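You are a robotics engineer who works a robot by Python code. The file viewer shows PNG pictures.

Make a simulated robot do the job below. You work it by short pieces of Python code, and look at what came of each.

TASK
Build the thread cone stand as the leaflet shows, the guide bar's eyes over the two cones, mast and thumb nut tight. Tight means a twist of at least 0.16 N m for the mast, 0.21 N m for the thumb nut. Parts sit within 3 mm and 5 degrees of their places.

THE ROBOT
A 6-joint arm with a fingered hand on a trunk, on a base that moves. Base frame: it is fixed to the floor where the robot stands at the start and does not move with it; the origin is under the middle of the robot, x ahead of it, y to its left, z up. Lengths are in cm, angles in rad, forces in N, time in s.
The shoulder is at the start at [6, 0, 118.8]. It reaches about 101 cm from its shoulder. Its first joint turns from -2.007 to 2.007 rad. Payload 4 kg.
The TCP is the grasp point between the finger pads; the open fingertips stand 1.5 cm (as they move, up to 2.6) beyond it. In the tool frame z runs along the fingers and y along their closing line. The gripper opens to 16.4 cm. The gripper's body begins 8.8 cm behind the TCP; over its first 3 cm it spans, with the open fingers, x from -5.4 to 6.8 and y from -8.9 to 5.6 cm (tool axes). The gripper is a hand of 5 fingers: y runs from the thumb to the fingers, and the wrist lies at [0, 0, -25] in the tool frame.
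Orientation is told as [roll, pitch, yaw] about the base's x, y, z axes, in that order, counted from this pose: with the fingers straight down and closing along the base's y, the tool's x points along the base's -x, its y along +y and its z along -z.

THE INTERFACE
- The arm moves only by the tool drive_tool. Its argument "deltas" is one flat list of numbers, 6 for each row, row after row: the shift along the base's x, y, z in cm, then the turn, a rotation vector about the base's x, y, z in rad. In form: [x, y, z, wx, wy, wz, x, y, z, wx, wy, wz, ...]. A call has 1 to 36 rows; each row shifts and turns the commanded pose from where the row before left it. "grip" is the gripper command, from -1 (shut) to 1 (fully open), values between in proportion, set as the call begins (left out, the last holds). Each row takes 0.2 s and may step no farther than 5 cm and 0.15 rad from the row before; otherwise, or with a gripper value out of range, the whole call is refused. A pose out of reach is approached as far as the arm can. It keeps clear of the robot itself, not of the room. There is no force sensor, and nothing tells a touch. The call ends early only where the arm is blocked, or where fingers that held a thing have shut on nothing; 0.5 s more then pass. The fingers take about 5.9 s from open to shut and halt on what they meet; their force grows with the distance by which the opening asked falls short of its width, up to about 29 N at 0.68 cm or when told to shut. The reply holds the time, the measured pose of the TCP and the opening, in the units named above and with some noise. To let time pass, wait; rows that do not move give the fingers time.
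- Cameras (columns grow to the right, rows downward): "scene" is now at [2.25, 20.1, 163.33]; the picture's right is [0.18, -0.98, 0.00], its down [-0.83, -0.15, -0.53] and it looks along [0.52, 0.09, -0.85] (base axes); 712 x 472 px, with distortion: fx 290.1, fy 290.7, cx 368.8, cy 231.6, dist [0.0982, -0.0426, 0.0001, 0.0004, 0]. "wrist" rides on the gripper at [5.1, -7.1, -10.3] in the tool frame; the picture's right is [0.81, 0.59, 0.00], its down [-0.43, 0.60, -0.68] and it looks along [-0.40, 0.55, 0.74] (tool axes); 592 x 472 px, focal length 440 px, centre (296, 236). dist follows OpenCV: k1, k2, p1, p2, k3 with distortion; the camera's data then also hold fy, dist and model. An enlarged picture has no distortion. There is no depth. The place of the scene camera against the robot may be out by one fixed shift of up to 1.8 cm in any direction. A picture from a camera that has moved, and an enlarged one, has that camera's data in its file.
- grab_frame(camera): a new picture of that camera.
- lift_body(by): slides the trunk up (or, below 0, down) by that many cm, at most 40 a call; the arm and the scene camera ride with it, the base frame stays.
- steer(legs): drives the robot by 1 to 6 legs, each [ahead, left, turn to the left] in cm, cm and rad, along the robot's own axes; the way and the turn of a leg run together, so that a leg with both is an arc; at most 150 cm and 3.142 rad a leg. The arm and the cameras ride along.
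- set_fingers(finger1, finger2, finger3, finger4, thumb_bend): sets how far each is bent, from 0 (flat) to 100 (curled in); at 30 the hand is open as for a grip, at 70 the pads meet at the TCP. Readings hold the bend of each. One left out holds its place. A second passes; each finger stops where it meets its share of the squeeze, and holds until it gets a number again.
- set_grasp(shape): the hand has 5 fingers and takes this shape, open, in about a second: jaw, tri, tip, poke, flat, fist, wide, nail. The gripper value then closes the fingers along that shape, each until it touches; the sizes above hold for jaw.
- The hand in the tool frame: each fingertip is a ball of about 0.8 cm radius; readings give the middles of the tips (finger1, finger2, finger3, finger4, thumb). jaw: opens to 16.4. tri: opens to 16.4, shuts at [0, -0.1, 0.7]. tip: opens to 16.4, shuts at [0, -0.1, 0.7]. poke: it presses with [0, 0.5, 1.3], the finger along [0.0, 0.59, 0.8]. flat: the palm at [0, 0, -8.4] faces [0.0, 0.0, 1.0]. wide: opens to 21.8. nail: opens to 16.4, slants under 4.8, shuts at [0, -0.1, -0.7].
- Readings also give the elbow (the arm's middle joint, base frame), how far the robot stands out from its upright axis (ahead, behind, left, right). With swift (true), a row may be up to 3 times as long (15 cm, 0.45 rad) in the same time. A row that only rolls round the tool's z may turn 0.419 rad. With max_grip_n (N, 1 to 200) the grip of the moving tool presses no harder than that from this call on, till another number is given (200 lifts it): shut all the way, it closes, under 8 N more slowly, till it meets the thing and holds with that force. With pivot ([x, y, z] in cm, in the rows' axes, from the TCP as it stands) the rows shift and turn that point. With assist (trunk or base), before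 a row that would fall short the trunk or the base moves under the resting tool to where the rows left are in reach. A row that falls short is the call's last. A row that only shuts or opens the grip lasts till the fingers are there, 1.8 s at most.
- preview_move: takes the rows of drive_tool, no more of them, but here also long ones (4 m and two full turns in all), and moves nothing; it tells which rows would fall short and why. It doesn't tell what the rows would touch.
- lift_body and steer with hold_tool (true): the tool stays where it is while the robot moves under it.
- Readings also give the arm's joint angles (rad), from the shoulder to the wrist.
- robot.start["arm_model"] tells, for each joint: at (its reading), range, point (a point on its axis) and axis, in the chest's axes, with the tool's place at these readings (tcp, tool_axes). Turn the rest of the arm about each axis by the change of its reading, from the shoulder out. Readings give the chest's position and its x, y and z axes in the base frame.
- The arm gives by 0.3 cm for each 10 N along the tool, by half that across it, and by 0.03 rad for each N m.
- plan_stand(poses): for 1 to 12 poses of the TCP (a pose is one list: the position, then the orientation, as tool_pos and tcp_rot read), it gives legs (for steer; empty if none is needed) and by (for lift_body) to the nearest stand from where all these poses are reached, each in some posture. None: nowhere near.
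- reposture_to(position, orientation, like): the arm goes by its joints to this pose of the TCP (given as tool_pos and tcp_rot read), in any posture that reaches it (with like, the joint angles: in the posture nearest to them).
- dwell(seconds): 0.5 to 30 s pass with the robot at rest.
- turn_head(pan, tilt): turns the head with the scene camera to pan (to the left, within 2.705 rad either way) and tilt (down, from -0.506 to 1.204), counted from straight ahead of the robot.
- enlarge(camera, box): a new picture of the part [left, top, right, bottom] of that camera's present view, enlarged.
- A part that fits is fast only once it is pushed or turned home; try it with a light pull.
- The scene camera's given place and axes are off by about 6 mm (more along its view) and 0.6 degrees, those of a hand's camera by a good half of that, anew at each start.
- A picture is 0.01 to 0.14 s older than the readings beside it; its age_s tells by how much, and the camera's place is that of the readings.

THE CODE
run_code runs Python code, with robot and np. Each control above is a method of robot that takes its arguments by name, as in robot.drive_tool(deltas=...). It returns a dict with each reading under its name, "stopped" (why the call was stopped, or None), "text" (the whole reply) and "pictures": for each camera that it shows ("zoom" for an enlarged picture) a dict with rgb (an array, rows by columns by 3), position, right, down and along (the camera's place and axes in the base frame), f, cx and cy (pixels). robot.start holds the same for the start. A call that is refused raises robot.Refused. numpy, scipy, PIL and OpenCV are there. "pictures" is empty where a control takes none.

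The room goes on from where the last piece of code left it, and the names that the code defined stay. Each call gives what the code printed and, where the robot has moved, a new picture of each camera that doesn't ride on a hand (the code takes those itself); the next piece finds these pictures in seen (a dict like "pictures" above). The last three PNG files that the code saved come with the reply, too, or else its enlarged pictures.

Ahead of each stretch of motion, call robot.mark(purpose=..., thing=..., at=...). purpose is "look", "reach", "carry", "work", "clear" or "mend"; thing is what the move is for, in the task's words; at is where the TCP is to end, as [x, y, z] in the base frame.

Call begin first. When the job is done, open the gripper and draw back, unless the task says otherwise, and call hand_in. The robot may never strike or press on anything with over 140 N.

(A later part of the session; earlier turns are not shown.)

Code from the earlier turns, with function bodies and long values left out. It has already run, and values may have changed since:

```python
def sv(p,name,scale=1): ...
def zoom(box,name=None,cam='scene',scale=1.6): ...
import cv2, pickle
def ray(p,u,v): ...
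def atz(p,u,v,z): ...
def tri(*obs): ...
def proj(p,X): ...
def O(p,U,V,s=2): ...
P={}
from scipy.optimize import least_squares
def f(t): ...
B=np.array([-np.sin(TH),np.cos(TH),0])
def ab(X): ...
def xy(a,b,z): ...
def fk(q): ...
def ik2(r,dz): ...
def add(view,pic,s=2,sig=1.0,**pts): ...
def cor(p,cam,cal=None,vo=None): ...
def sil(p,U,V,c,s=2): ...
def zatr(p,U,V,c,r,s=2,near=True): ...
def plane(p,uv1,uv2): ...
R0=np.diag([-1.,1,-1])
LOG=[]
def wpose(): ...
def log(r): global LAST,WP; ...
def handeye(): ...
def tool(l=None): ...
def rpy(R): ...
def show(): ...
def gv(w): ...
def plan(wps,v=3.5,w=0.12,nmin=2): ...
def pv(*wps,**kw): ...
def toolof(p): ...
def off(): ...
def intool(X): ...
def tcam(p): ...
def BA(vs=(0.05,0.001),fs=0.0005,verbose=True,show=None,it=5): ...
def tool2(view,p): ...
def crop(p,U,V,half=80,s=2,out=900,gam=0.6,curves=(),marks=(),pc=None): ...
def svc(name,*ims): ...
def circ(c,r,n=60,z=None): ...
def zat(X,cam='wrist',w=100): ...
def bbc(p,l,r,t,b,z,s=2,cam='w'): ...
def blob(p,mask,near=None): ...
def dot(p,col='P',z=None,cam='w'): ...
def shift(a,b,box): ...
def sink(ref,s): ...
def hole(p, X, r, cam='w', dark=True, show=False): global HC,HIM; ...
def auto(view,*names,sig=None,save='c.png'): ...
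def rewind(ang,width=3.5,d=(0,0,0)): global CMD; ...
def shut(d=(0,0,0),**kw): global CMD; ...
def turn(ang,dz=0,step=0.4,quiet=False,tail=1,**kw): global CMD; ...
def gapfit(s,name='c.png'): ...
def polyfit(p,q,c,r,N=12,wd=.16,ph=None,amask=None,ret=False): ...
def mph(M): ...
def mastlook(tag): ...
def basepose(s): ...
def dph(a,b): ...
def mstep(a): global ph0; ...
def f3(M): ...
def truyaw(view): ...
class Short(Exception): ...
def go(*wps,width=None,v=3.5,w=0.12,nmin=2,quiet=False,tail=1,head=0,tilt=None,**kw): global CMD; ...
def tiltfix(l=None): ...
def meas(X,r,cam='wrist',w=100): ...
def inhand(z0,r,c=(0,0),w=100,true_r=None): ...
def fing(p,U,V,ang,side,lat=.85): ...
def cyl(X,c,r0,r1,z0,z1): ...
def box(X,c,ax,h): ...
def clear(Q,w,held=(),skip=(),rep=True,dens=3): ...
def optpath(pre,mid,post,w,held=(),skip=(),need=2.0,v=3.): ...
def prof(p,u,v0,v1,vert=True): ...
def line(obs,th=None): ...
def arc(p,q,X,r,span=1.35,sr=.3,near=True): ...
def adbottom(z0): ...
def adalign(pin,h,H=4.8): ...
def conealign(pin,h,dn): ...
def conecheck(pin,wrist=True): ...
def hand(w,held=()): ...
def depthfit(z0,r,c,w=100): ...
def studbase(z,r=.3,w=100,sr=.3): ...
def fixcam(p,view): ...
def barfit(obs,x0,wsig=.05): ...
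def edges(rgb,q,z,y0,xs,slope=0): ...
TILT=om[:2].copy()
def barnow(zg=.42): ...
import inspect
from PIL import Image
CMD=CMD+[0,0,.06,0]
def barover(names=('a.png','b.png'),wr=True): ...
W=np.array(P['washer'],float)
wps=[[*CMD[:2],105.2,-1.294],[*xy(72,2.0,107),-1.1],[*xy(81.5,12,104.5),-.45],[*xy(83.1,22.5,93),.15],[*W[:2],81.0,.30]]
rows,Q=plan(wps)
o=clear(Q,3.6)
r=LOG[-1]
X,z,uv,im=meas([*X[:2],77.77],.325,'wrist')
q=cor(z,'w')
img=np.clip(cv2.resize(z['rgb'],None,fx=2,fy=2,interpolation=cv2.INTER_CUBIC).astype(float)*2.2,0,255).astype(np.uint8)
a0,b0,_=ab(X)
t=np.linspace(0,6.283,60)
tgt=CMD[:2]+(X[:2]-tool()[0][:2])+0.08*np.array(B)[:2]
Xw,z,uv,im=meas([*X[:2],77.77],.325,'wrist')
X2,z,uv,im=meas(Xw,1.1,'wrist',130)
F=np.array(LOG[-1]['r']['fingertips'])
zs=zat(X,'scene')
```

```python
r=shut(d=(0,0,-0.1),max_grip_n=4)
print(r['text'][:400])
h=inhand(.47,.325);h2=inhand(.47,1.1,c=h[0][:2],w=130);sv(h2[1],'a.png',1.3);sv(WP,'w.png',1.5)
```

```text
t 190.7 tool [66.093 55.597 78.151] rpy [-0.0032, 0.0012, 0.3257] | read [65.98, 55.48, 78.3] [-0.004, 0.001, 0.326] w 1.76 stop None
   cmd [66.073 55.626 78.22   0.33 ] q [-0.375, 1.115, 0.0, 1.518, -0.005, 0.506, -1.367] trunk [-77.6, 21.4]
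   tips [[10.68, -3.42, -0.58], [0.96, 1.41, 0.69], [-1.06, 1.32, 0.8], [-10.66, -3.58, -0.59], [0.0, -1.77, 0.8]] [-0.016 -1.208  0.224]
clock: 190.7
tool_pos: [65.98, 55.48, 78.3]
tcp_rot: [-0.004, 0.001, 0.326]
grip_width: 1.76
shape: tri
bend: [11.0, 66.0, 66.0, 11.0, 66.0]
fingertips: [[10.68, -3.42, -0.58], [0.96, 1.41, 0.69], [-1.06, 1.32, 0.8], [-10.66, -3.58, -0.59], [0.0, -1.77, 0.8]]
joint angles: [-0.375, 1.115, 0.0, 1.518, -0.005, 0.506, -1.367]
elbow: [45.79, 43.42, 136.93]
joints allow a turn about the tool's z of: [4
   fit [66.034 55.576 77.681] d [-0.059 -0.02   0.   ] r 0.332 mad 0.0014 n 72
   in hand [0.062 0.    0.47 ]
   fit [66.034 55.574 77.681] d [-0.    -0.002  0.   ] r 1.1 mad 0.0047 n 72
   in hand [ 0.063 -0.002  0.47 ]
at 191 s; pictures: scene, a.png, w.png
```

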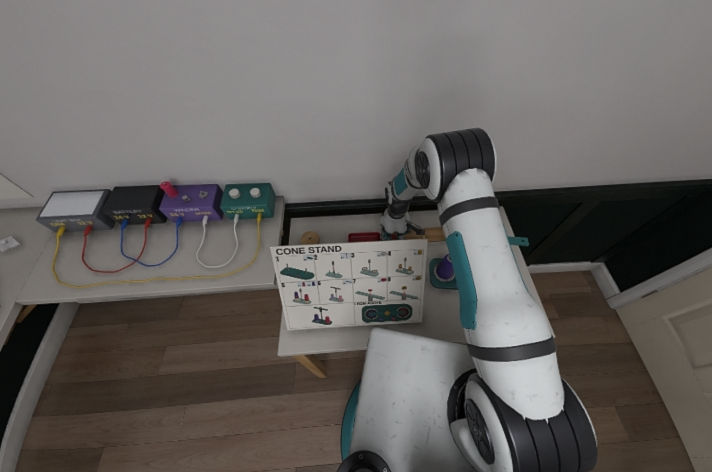

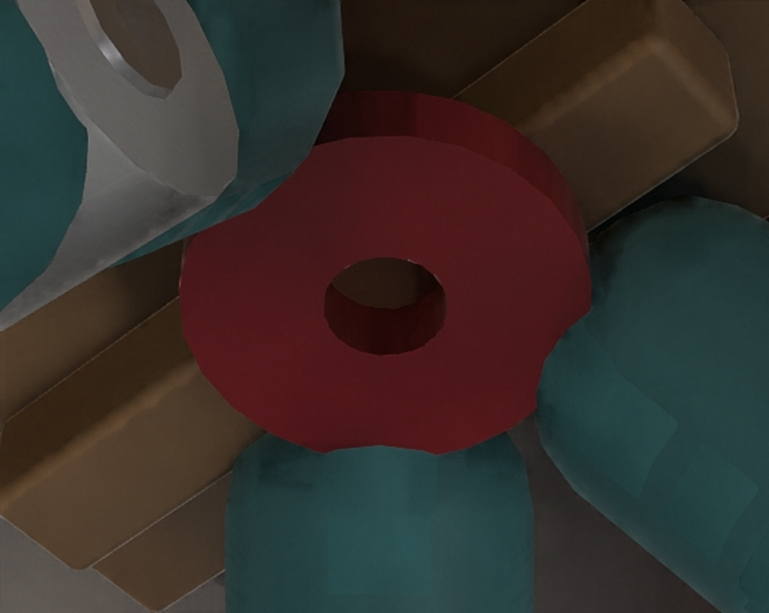

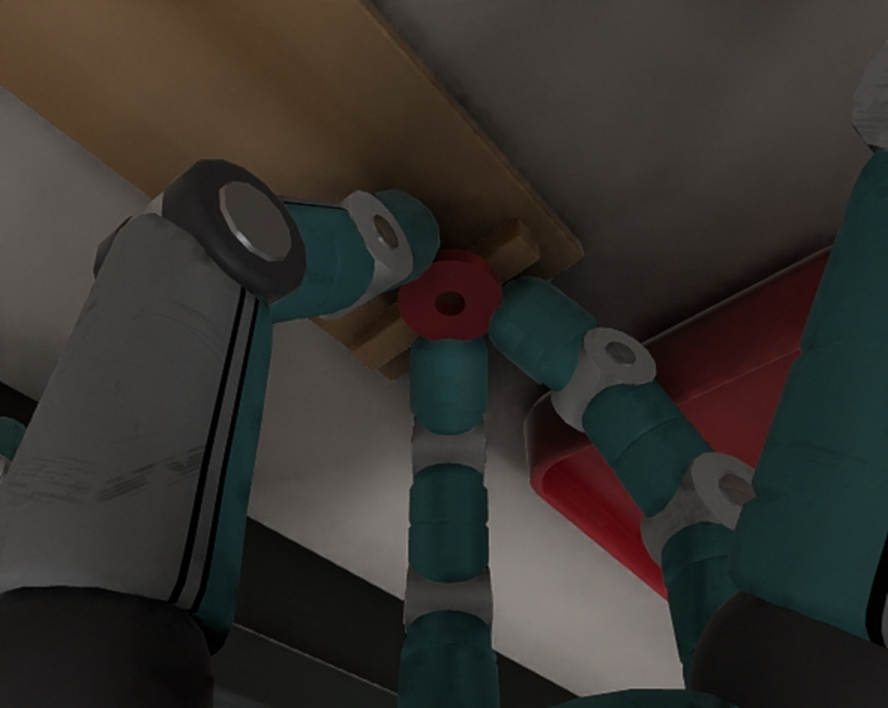

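```python
yw=0.05
off=(Rz(yw)@R0@np.array([.06,0,0]))[:2] if 'Rz' in globals() else -0.06*np.array([np.cos(yw),np.sin(yw)])
T=np.array(P['mtop2'][:2])-off;print(T)
wps=[[*CMD[:2],82,.33],[*xy(83.0,22.5,93),.25],[*xy(81.5,12,103.5),.15],[*xy(72,3.5,107),.08],[*T,105.8,yw],[*T,104.0,yw]]
rows,Q=plan(wps);o=clear(Q,1.8,held=[[0,0,.67,1.1]])
assert o['leaf'].min()>2.3
robot.mark(purpose='carry',thing='washer',at=[*T,102.9])
go(*wps)
h=inhand(.47,.325);h2=inhand(.47,1.1,c=h[0][:2],w=130);sv(h2[1],'a.png',1.3);sv(WP,'w.png',1.5)
z=zoom([425,205,543,284],'s.png','scene',1.4)
```

```text
[60.308 27.587]
clear: {'rod': (-0.37, 17.0), 'head': (1.63, 17.0), 'wall': (2.84, 5.0), 'rail': (0.76, 0.0), 'bin': (1.39, 0.0), 'barp': (1.0, 17.0), 'tstud': (-0.32, 17.0)} rows 17
t 194.5 tool [ 60.436  27.545 103.834] rpy [-0.0012, 0.0035, 0.0522] | read [60.6, 27.69, 103.85] [-0.002, 0.004, 0.052] w 1.82 stop None
   cmd [ 60.308  27.587 104.      0.05 ] q [0.141, 0.309, 0.0, 2.131, -0.003, 0.703, -1.611] trunk [-77.6, 21.4]
   fit [ 60.386  27.571 103.364] d [-0.049  0.027  0.   ] r 0.33 mad 0.0025 n 72
   in hand [0.047 0.029 0.47 ]
   fit [ 60.394  27.54  103.364] d [ 0.008 -0.031  0.   ] r 1.077 mad 0.0138 n 72
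   in hand [ 0.041 -0.002  0.47 ]
at 195 s; pictures: scene, a.png, w.png, s.png
```

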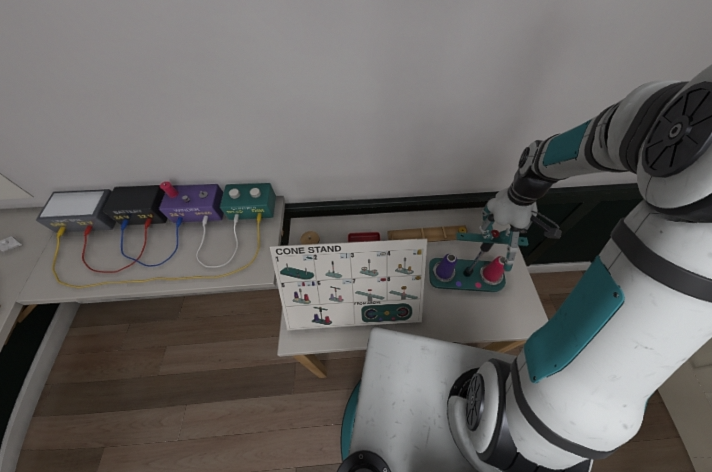

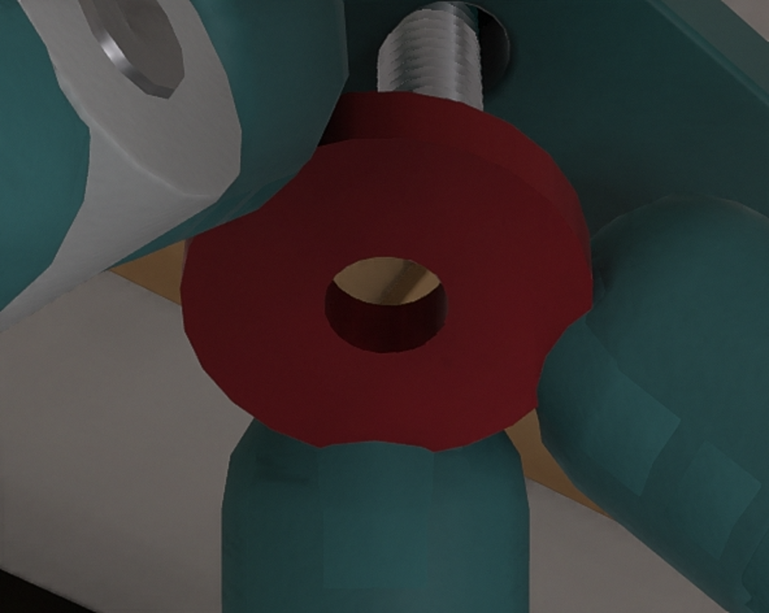

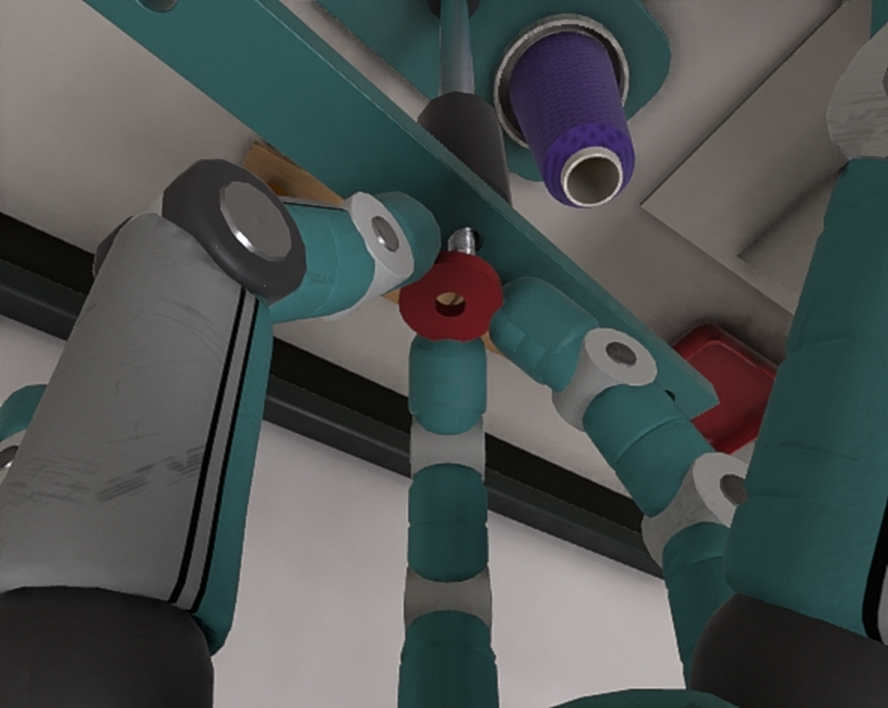

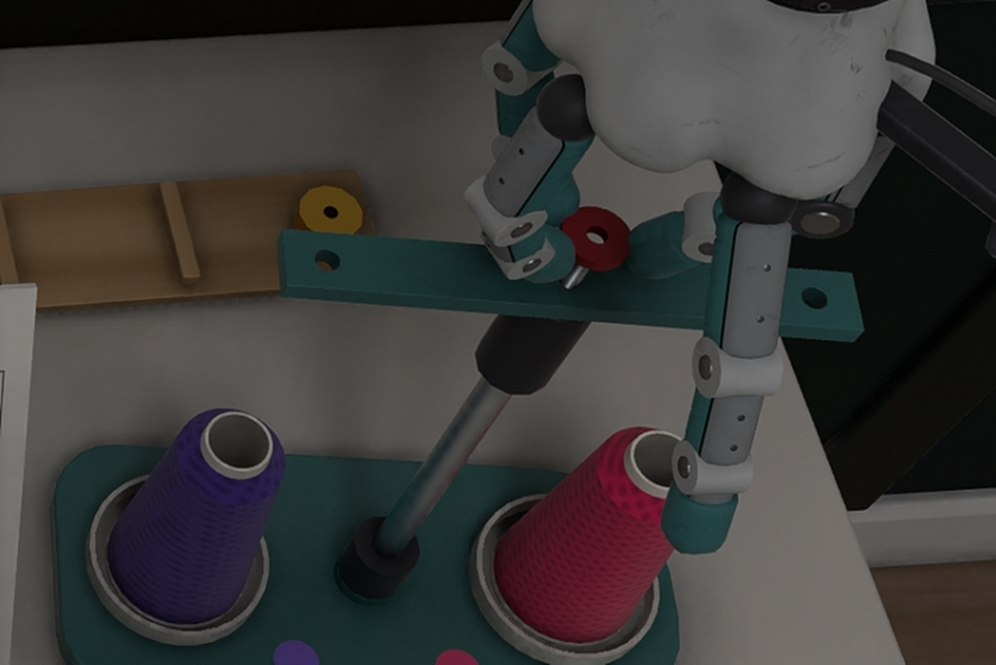

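```python
def lateral(p,q,c,zs,r=.3,sr=.45,n=121):
    # stud axis from its two silhouette edges; returns lateral unit vector and axis offset from c along it
    v=np.array(c[:2])-np.array(q['position'])[:2];v/=np.linalg.norm(v);l=np.array([-v[1],v[0]])
    s=np.linspace(-r-sr,r+sr,n);Wd=np.array([[[*(np.array(c[:2])+l*k),z] for k in s] for z in zs])
    uv=proj(q,Wd.reshape(-1,3)).reshape(len(zs),n,2).astype(np.float32)-.5
    S=cv2.remap(p['rgb'].astype(np.float32),uv[...,0],uv[...,1],cv2.INTER_LINEAR);m=S.mean(0)
    return l,s,m,S
zp=zat(np.r_[P['mtop2'][:2],102.3],w=100);qw=cor(zp,'w')
t,R=tool();hw=t+R@h[0]
l,s,m,S=lateral(zp,qw,hw,np.linspace(101.3,101.55,12))
zs=zat(np.r_[P['mtop2'][:2],102.3],'scene');qs=cor(zs,'s');hole(zs,hw.copy(),.325,'s');hs=HC.copy()
l2,s2,m2,S2=lateral(zs,qs,hs,np.linspace(101.35,101.75,12))
print(l,l2)
for i in range(0,121,2): print(s[i].round(3),m[i].round(0),m2[i].round(0))
cb,ib,_=studbase(101.23,sr=.3);print('stud',cb,'washer',hw,cb-hw)
sv(zp,'a.png',1.2);u,v=proj(qs,hs)[0];Image.fromarray(np.clip(zs['rgb'][int(v)-45:int(v)+65,int(u)-70:int(u)+70].astype(float)*2,0,255).astype(np.uint8)).resize((980,770),Image.BICUBIC).save('b.png')
```

```text
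   fit [ 60.63   27.493 103.364] d [ 0.244 -0.078  0.   ] r 0.325 mad 0.0023 n 72
[-0.844  0.536] [0.343 0.939]
-0.75 [39. 67. 68.] [11. 19. 19.]
-0.725 [39. 65. 66.] [11. 19. 18.]
-0.7 [40. 64. 65.] [11. 19. 18.]
-0.675 [39. 63. 64.] [11. 18. 18.]
-0.65 [39. 62. 63.] [12. 18. 18.]
-0.625 [39. 62. 62.] [12. 18. 18.]
-0.6 [38. 61. 62.] [13. 17. 17.]
-0.575 [39. 61. 62.] [14. 17. 17.]
-0.55 [39. 60. 61.] [16. 17. 17.]
-0.525 [38. 60. 60.] [18. 17. 17.]
-0.5 [38. 59. 59.] [19. 17. 17.]
-0.475 [38. 58. 59.] [20. 16. 16.]
-0.45 [38. 57. 58.] [21. 15. 15.]
-0.425 [38. 57. 57.] [27. 20. 19.]
-0.4 [38. 56. 56.] [38. 28. 28.]
-0.375 [37. 55. 55.] [49. 37. 37.]
-0.35 [37. 54. 55.] [55. 41. 41.]
-0.325 [38. 54. 54.] [55. 40. 40.]
-0.3 [35. 46. 46.] [53. 36. 37.]
-0.275 [30. 28. 28.] [51. 34. 34.]
-0.25 [24. 12. 12.] [51. 34. 35.]
-0.225 [28. 11. 11.] [55. 37. 38.]
-0.2 [32. 11. 11.] [60. 43. 44.]
-0.175 [36. 12. 12.] [66. 49. 50.]
-0.15 [39. 13. 13.] [68. 51. 52.]
-0.125 [42. 13. 13.] [63. 46. 47.]
-0.1 [44. 13. 14.] [53. 36. 38.]
-0.075 [45. 13. 14.] [44. 27. 28.]
-0.05 [45. 13. 14.] [38. 21. 22.]
-0.025 [55. 22. 23.] [33. 17. 18.]
0.0 [57. 22. 24.] [29. 15. 15.]
0.025 [59. 23. 24.] [26. 15. 16.]
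0.05 [59. 21. 23.] [28. 20. 21.]
0.075 [59. 19. 20.] [32. 29. 30.]
0.1 [61. 20. 21.] [36. 39. 40.]
0.125 [62. 19. 21.] [37. 46. 46.]
0.15 [63. 20. 22.] [36. 50. 50.]
0.175 [67. 25. 26.] [35. 53. 52.]
0.2 [70. 28. 30.] [34. 54. 54.]
0.225 [73. 33. 34.] [33. 54. 55.]
0.25 [75. 36. 37.] [32. 55. 55.]
0.275 [77. 40. 41.] [32. 55. 55.]
0.3 [78. 42. 43.] [32. 56. 55.]
0.325 [80. 46. 47.] [32. 55. 55.]
0.35 [86. 53. 54.] [32. 56. 56.]
0.375 [88. 57. 58.] [32. 56. 57.]
0.4 [94. 65. 67.] [32. 56. 57.]
0.425 [96. 69. 71.] [32. 56. 57.]
0.45 [85. 59. 61.] [32. 57. 57.]
0.475 [84. 61. 62.] [32. 57. 57.]
0.5 [89. 69. 71.] [32. 56. 56.]
0.525 [98. 83. 84.] [32. 56. 56.]
0.55 [99. 87. 88.] [32. 56. 56.]
0.575 [84. 79. 80.] [32. 56. 56.]
0.6 [22. 30. 30.] [32. 56. 56.]
0.625 [20. 31. 31.] [32. 56. 57.]
0.65 [21. 34. 34.] [31. 56. 57.]
0.675 [23. 38. 38.] [32. 56. 57.]
0.7 [25. 41. 40.] [33. 57. 57.]
0.725 [26. 42. 42.] [36. 59. 59.]
0.75 [26. 43. 43.] [42. 63. 63.]
stud [ 60.046  27.554 101.23 ] washer [ 60.386  27.571 103.364] [-0.34  -0.017 -2.134]
at 195 s; pictures: a.png, b.png
```

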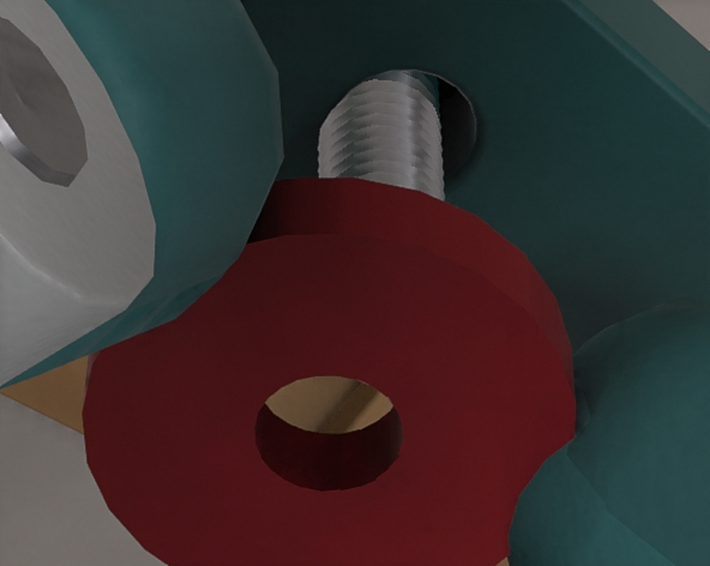

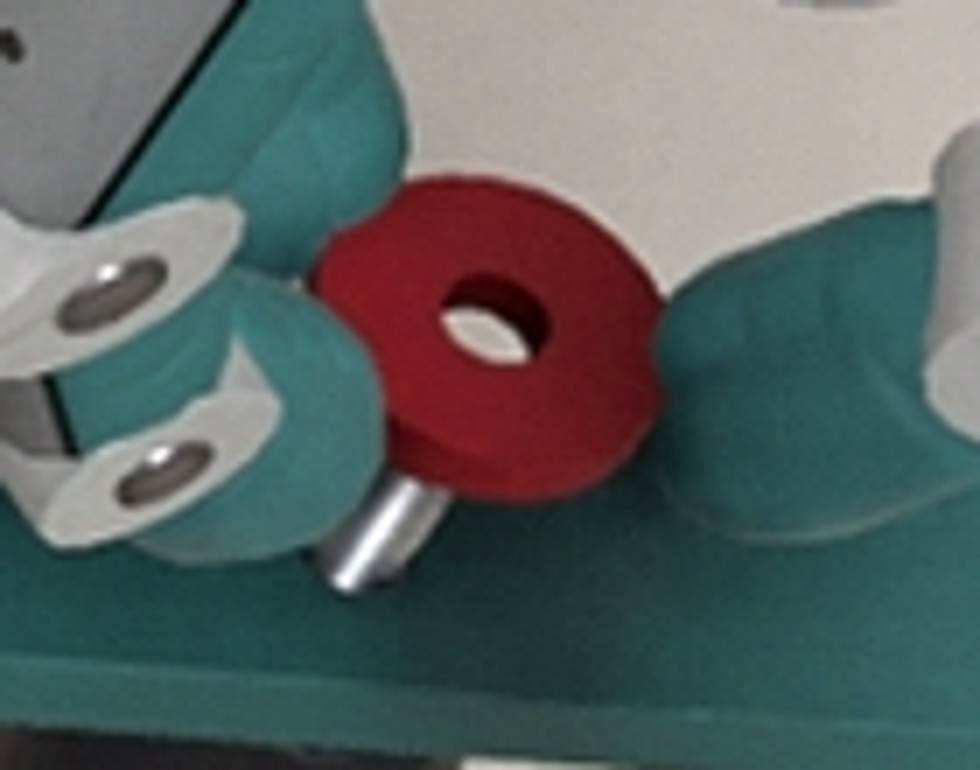

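```python
go(CMD+[-.335,-.016,-.2,0],v=.4)
def wcheck(zt=.47,rh=.325,zb=101.23):
    global h,hw,cb
    h=inhand(zt,rh);t,R=tool();hw=t+R@h[0]
    cb,ib,_=studbase(zb,sr=.3);print('stud',cb,'hole',hw,cb-hw)
    zp=zat(np.r_[P['mtop2'][:2],102.3],w=100);sv(zp,'a.png',1.2)
    zs=zat(np.r_[P['mtop2'][:2],102.3],'scene');qs=cor(zs,'s');hole(zs,hw.copy(),rh,'s');hs=HC.copy()
    l2,s2,m2,S2=lateral(zs,qs,hs,np.linspace(zb+.1,zb+.4,12));print([(s2[i].round(2),m2[i].round(0).tolist()) for i in range(24,98,3)])
    u,v=proj(qs,hs)[0];Image.fromarray(np.clip(zs['rgb'][int(v)-45:int(v)+65,int(u)-70:int(u)+70].astype(float)*2,0,255).astype(np.uint8)).resize((980,770),Image.BICUBIC).save('b.png')
wcheck()
```

```text
t 195.2 tool [ 60.203  27.496 103.734] rpy [-0.0022, 0.0, 0.0522] | read [59.99, 27.43, 103.73] [-0.004, 0.002, 0.052] w 1.82 stop None
   cmd [ 59.973  27.571 103.8     0.05 ] q [0.143, 0.302, 0.0, 2.143, -0.003, 0.696, -1.613] trunk [-77.6, 21.4]
   fit [ 60.156  27.523 103.264] d [-0.047  0.027  0.   ] r 0.33 mad 0.0022 n 72
   in hand [0.046 0.03  0.47 ]
stud [ 60.174  27.584 101.23 ] hole [ 60.156  27.523 103.264] [ 0.019  0.061 -2.034]
   fit [ 60.324  27.386 103.264] d [ 0.168 -0.137  0.   ] r 0.324 mad 0.0032 n 72
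[(np.float64(-0.45), [23.0, 18.0, 17.0]), (np.float64(-0.41), [24.0, 17.0, 17.0]), (np.float64(-0.38), [26.0, 17.0, 17.0]), (np.float64(-0.34), [29.0, 16.0, 17.0]), (np.float64(-0.3), [30.0, 16.0, 17.0]), (np.float64(-0.26), [32.0, 15.0, 16.0]), (np.float64(-0.22), [34.0, 16.0, 16.0]), (np.float64(-0.19), [41.0, 22.0, 22.0]), (np.float64(-0.15), [49.0, 28.0, 28.0]), (np.float64(-0.11), [48.0, 27.0, 27.0]), (np.float64(-0.07), [43.0, 22.0, 22.0]), (np.float64(-0.04), [39.0, 19.0, 19.0]), (np.float64(0.0), [35.0, 16.0, 17.0]), (np.float64(0.04), [32.0, 18.0, 19.0]), (np.float64(0.08), [34.0, 29.0, 29.0]), (np.float64(0.11), [38.0, 42.0, 43.0]), (np.float64(0.15), [37.0, 51.0, 51.0]), (np.float64(0.19), [35.0, 55.0, 55.0]), (np.float64(0.23), [33.0, 55.0, 56.0]), (np.float64(0.26), [32.0, 56.0, 56.0]), (np.float64(0.3), [32.0, 56.0, 57.0]), (np.float64(0.34), [32.0, 56.0, 56.0]), (np.float64(0.38), [32.0, 56.0, 56.0]), (np.float64(0.41), [32.0, 56.0, 56.0]), (np.float64(0.45), [31.0, 56.0, 56.0])]
at 195 s; pictures: scene, a.png, b.png
```

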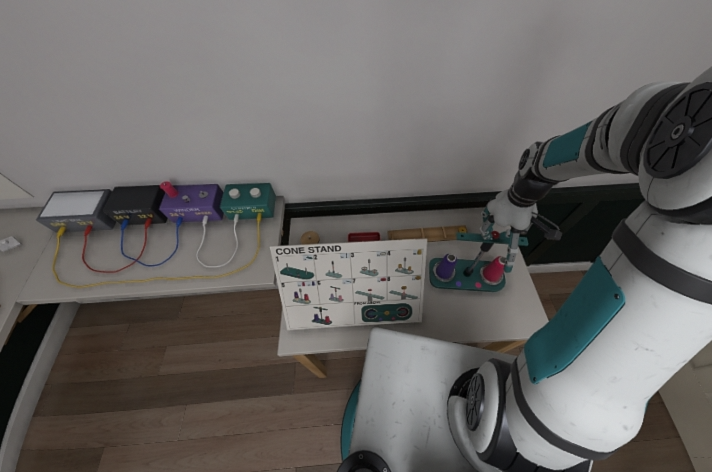

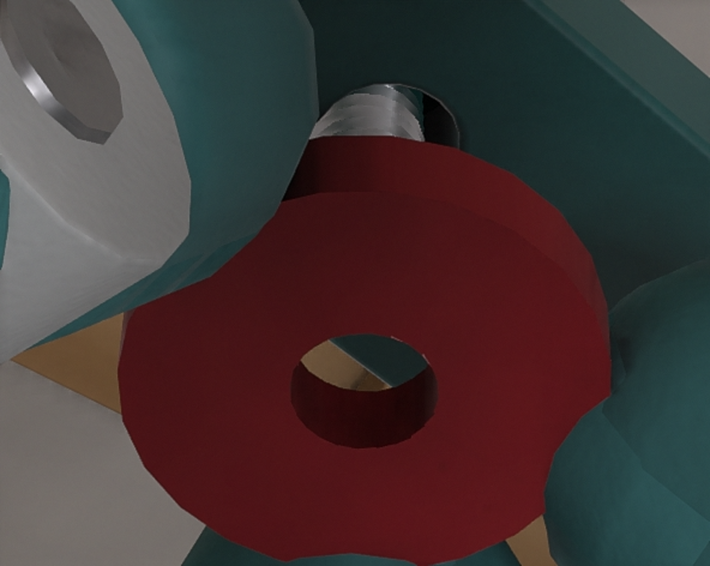

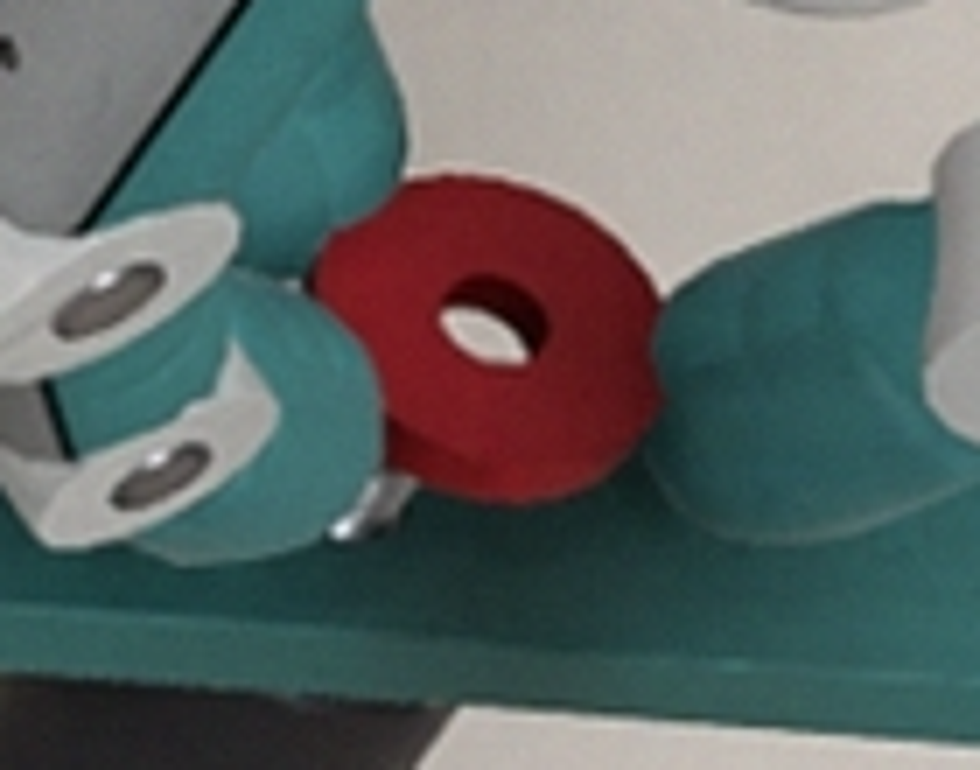

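```python
go(CMD+[.02,.05,-.2,0],CMD+[.02,.05,-.82,0],v=.25)
h=inhand(.47,.325);h2=inhand(.47,1.1,c=h[0][:2],w=130);sv(h2[1],'a.png',1.3);sv(WP,'w.png',1.3)
z=zoom([425,205,543,284],'s.png','scene',1.4)
```

```text
t 197.1 tool [ 59.906  27.647 102.85 ] rpy [-0.0033, 0.0014, 0.0526] | read [59.93, 27.68, 102.9] [-0.004, 0.002, 0.052] w 1.73 stop None
   cmd [ 59.993  27.621 102.98    0.05 ] q [0.14, 0.316, 0.0, 2.152, -0.003, 0.674, -1.609] trunk [-77.6, 21.4]
   fit [ 59.996  27.337 102.38 ] d [ 0.09  -0.308  0.   ] r 0.314 mad 0.0104 n 72
   in hand [-0.074 -0.313  0.47 ]
   fit [ 60.369  27.715 102.381] d [0.374 0.379 0.   ] r 1.089 mad 0.0177 n 72
   in hand [-0.468  0.047  0.47 ]
at 197 s; pictures: scene, a.png, w.png, s.png
```

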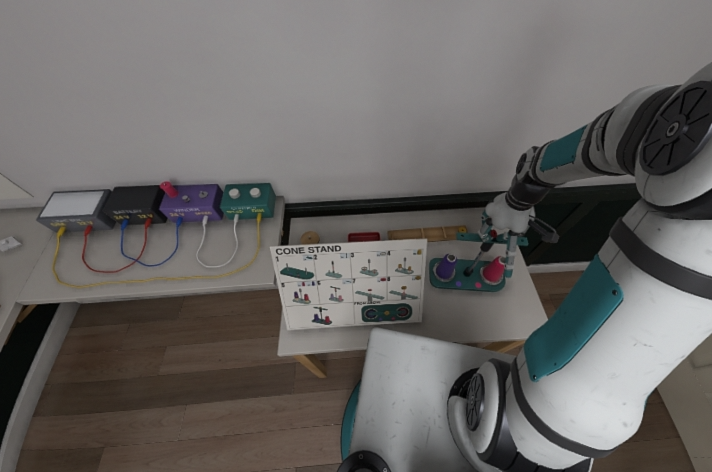

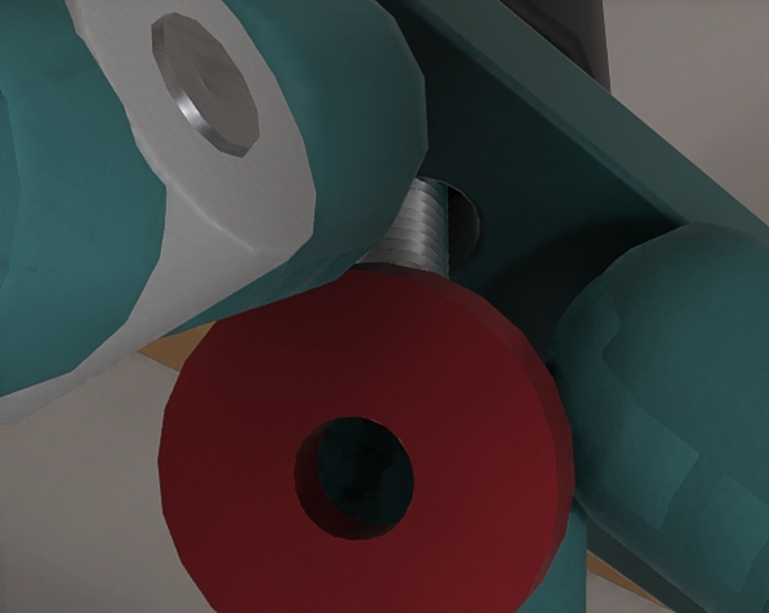

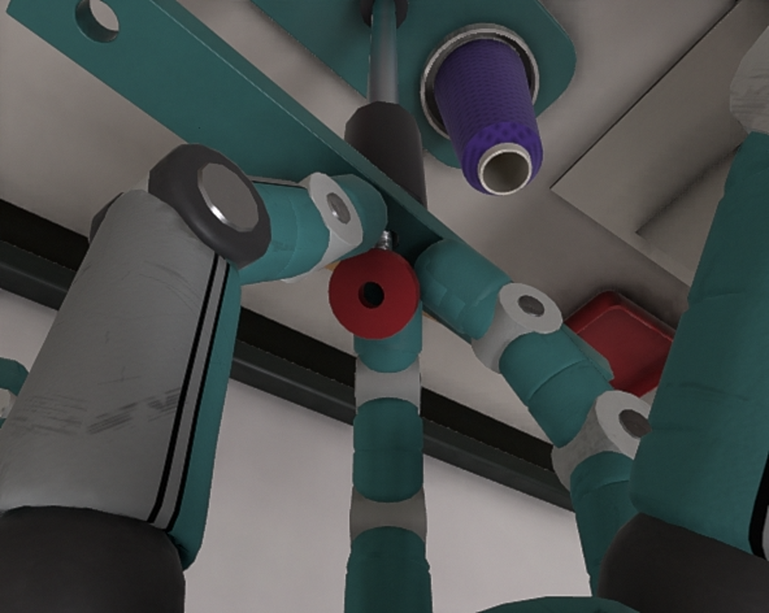

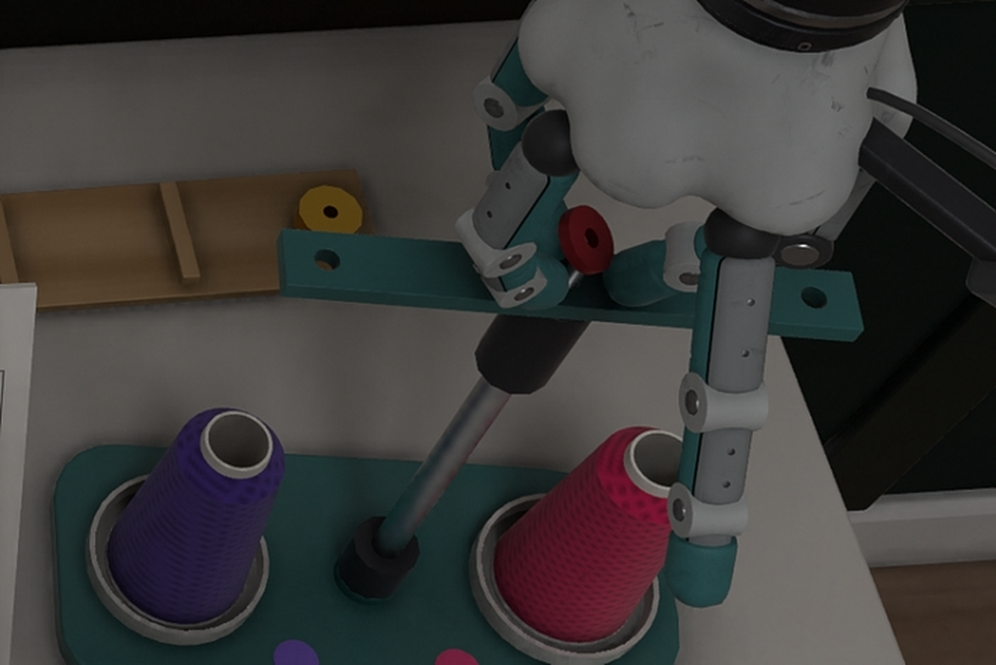

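```python
print(LOG[-1]['r']['text'])
zp=zat(np.r_[P['mtop2'][:2],102.6],w=130);qw=cor(zp,'w')
zs=zat(np.r_[P['mtop2'][:2],102.6],'scene');qs=cor(zs,'s')
Image.fromarray(np.clip(zp['rgb'].astype(float)*2,0,255).astype(np.uint8)).resize((1184,944),Image.BICUBIC).save('a.png')
u0,v0=proj(qs,np.r_[P['mtop2'][:2],102.6])[0].astype(int)
Image.fromarray(np.clip(zs['rgb'][v0-55:v0+55,u0-70:u0+70].astype(float)*2,0,255).astype(np.uint8)).resize((980,770),Image.BICUBIC).save('b.png')
print(zp['rgb'].shape,zs['rgb'].shape,u0,v0)
```

```text
Traceback (most recent call last):
  File "code108", line 1, in <module>
    print(LOG[-1]['r']['text'])
          ~~~~~~~~~~~~^^^^^^^^
KeyError: 'text'
at 197 s; pictures: none, as the robot has not moved
```

```python
print(LOG[-1]['r'])
zp=zat(np.r_[P['mtop2'][:2],102.6],w=130);qw=cor(zp,'w')
zs=zat(np.r_[P['mtop2'][:2],102.6],'scene');qs=cor(zs,'s')
Image.fromarray(np.clip(zp['rgb'].astype(float)*2,0,255).astype(np.uint8)).resize((1184,944),Image.BICUBIC).save('a.png')
u0,v0=proj(qs,np.r_[P['mtop2'][:2],102.6])[0].astype(int)
Image.fromarray(np.clip(zs['rgb'][v0-55:v0+55,u0-70:u0+70].astype(float)*2,0,255).astype(np.uint8)).resize((980,770),Image.BICUBIC).save('b.png')
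print(zp['rgb'].shape,zs['rgb'].shape,u0,v0)
```

```text
{'stopped': None, 'clock': 197.1, 'tool_pos': [59.93, 27.68, 102.9], 'tcp_rot': [-0.004, 0.002, 0.052], 'grip_width': 1.73, 'shape': 'tri', 'bend': [12.0, 68.0, 68.0, 12.0, 66.0], 'fingertips': [[10.63, -3.45, -0.53], [0.83, 1.17, 0.56], [-0.83, 0.92, 0.48], [-10.59, -3.36, -0.5], [-0.02, -1.54, 0.46]], 'joint angles': [0.14, 0.316, 0.0, 2.152, -0.003, 0.674, -1.609], 'elbow': [31.66, 27.2, 157.36], "joints allow a turn about the tool's z of": [4.538, -1.396], 'trunk travel left (down, up)': [-77.6, 21.4], 'robot x, y, heading': [10.96, 26.19, 0.15], 'stands out': [60.1, 34.2, 30.8, 31.0], 'chest position': [11.18, 26.29, 124.72], 'chest axes': [[0.9887, 0.1502, -0.0012], [-0.1502, 0.9887, -0.0006], [0.0011, 0.0008, 1.0]], 'head pan, tilt': [0.178, 1.007]}
(472, 592, 3) (475, 712, 3) 359 236
at 197 s; pictures: a.png, b.png
```

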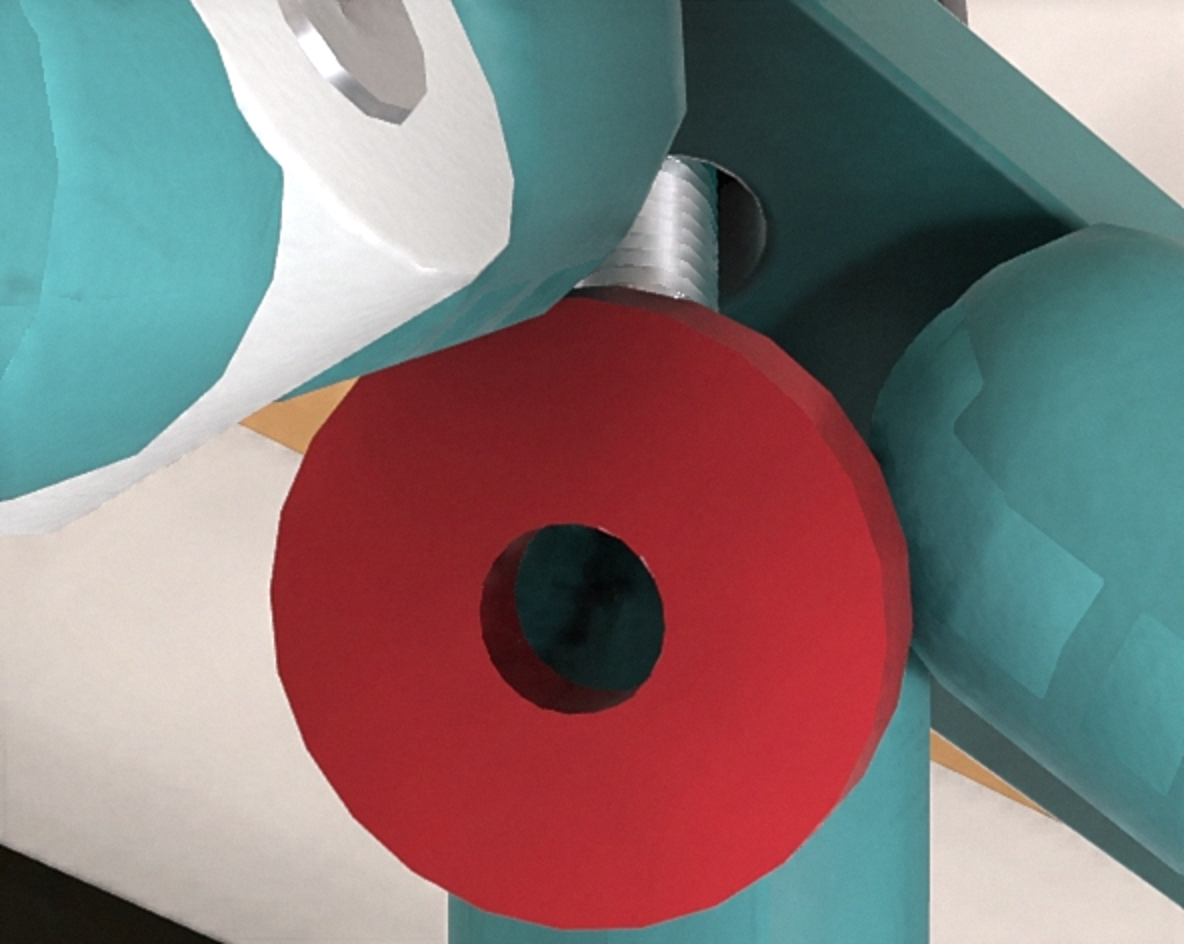

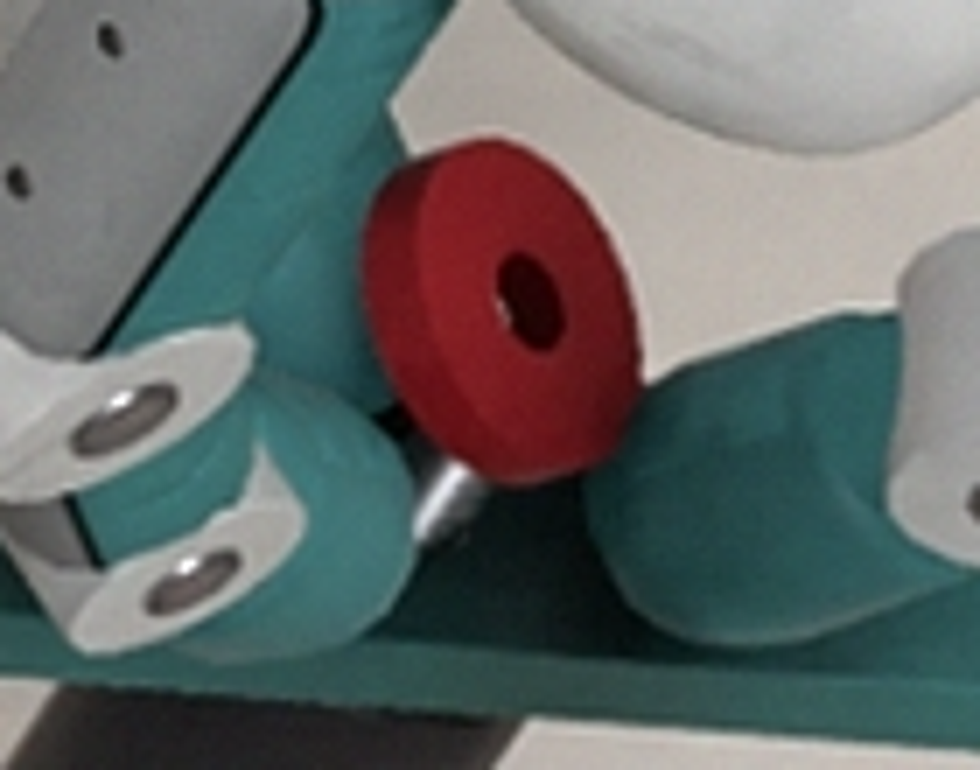

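```python
pw=np.array([(272,595),(305,745),(400,878),(540,927),(700,912),(820,822),(884,640),(875,520),(820,420),(740,345),(620,303),(360,377),(312,445),(280,510)])/2
ph=np.array([(481,612),(570,523),(664,625),(578,714)])/2
ps=np.array([(490,140),(440,170),(417,230),(430,340),(470,420),(530,465),(590,465),(640,370),(630,280),(580,190),(530,150)])/7+[u0-70,v0-55]
def onpl(q,uv,c,n):
    o,d=ray(q,*uv);return o+d*((c-o)@n)/(d@n)
def f(x):
    c=x[:3];n=np.array([x[3],x[4],1]);n/=np.linalg.norm(n);e=[]
    e+=[3*(np.linalg.norm(onpl(qw,u,c,n)-c)-1.1) for u in pw]+[3*(np.linalg.norm(onpl(qw,u,c,n)-c)-.33) for u in ph]
    e+=[np.linalg.norm(onpl(qs,u+x[5:7],c,n)-c)-1.1 for u in ps];e+=list(x[5:7]*.01)
    return e
so=least_squares(f,[60.3,27.6,103.1,0,-.8,0,0]);c=so.x[:3];n=np.array([*so.x[3:5],1]);n/=np.linalg.norm(n)
t,R=tool();print('top c',c,'n',n,'tilt',np.degrees(np.arccos(n[2])),so.x[5:],np.abs(so.fun).mean());print('in tool top',R.T@(c-t),'mid',R.T@(c-.2*n-t),'n',R.T@n)
l,s,m,S=lateral(zp,qw,t,np.linspace(101.25,101.35,6),sr=.5);print(l,[(float(s[i].round(2)),m[i].round(0).tolist()) for i in range(30,100,3)])
print('tool',t, 'stud nominal in tool',R.T@(np.array(P['mtop2'])-t))
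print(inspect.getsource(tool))
```

```text
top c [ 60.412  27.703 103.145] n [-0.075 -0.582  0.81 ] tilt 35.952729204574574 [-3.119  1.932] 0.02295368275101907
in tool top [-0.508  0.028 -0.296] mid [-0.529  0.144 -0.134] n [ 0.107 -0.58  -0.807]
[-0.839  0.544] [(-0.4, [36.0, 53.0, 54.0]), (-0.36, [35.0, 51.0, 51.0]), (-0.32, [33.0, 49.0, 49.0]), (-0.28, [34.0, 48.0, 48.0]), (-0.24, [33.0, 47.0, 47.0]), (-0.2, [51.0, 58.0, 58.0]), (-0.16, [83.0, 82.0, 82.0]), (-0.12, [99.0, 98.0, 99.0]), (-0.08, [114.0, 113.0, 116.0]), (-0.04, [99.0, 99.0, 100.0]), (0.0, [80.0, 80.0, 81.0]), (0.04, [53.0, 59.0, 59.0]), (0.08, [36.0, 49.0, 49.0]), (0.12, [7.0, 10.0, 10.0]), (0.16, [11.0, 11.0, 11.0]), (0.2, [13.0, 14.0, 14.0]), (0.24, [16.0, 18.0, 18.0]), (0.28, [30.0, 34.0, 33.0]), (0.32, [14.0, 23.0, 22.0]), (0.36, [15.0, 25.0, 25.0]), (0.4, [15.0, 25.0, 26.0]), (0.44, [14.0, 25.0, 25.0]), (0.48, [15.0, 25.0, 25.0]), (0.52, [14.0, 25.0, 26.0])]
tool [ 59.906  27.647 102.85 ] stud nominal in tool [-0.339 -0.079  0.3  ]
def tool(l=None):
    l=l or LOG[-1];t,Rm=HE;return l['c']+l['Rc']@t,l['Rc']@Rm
at 197 s; pictures: none, as the robot has not moved
```

```python
robot.mark(purpose='mend',thing='washer',at=list(CMD[:3]))
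r=robot.set_fingers(finger1=63,finger4=61);log(r);show();print(r['bend'],r['fingertips'])
def wpics(w=170):
    global zp,qw,zs,qs,u0,v0
    t,R=tool();X=t+R@np.array([0,0,.25])
    zp=zat(X,w=w);qw=cor(zp,'w');zs=zat(X,'scene');qs=cor(zs,'s')
    Image.fromarray(np.clip(zp['rgb'].astype(float)*2,0,255).astype(np.uint8)).resize((1184,944),Image.BICUBIC).save('a.png')
    u0,v0=proj(qs,X)[0].astype(int)
    Image.fromarray(np.clip(zs['rgb'][v0-55:v0+55,u0-70:u0+70].astype(float)*2,0,255).astype(np.uint8)).resize((980,770),Image.BICUBIC).save('b.png')
wpics()
```

```text
t 198.5 tool [ 59.832  27.612 102.856] rpy [-0.0006, 0.0019, 0.0522] | read [59.94, 27.62, 103.07] [-0.002, 0.002, 0.052] w 9.08 stop None
   cmd [ 59.993  27.621 102.98    0.05 ] q [0.14, 0.314, 0.0, 2.152, -0.002, 0.675, -1.611] trunk [-77.6, 21.4]
[15.0, 68.0, 68.0, 16.0, 69.0] [[10.29, -3.3, -0.23], [0.7, 0.9, 0.76], [-0.72, 0.83, 0.71], [-10.08, -3.21, -0.07], [-0.05, -1.12, 0.75]]
at 198 s; pictures: scene, a.png, b.png
```

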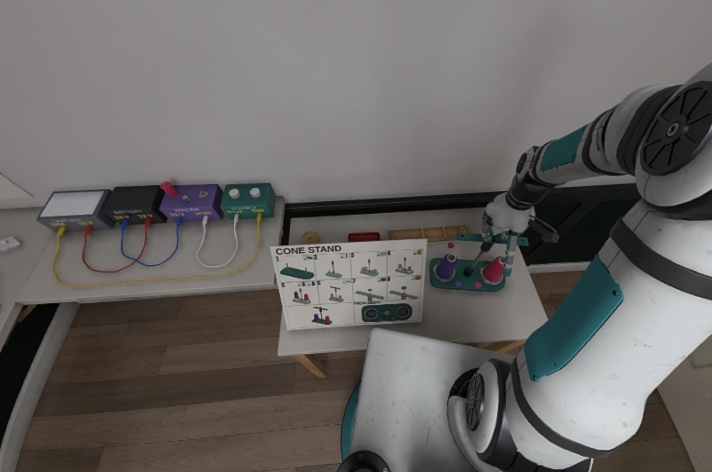

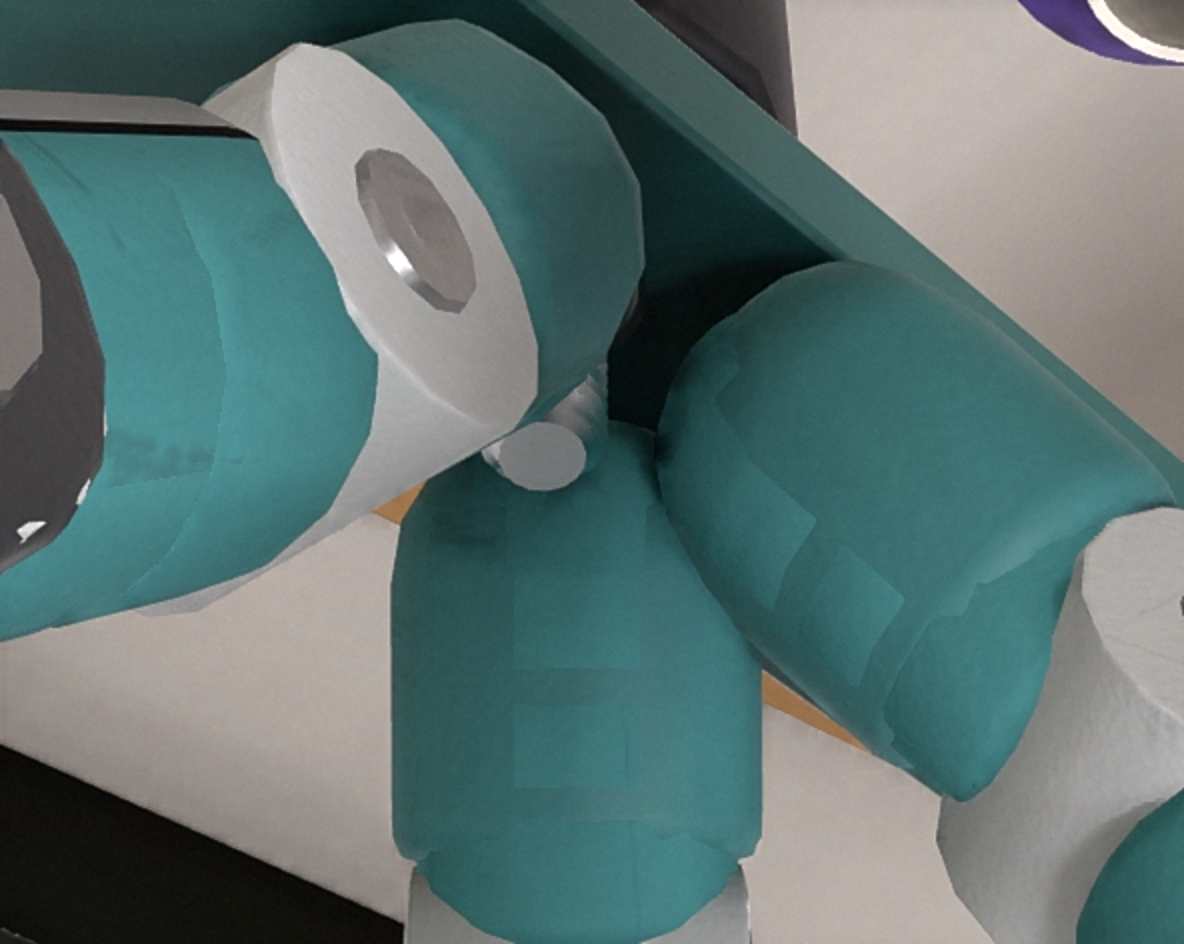

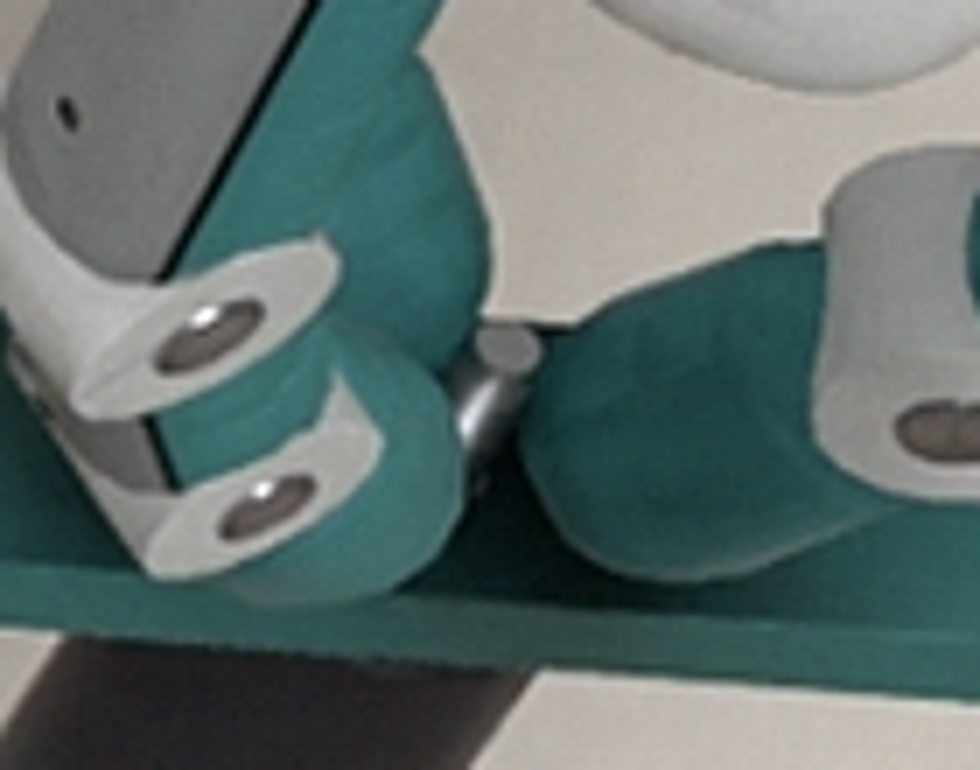

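```python
z=zoom([400,210,518,289],'s.png','scene',1.7)
p=robot.grab_frame(camera='wrist')['pictures']['wrist'];sv(p,'w.png',1.5)
r=robot.grab_frame(camera='scene');print(r['text'][:600]);sv(r['pictures']['scene'],'f.png',1.5)
```

```text
taken
at 198 s; pictures: s.png, w.png, f.png
```

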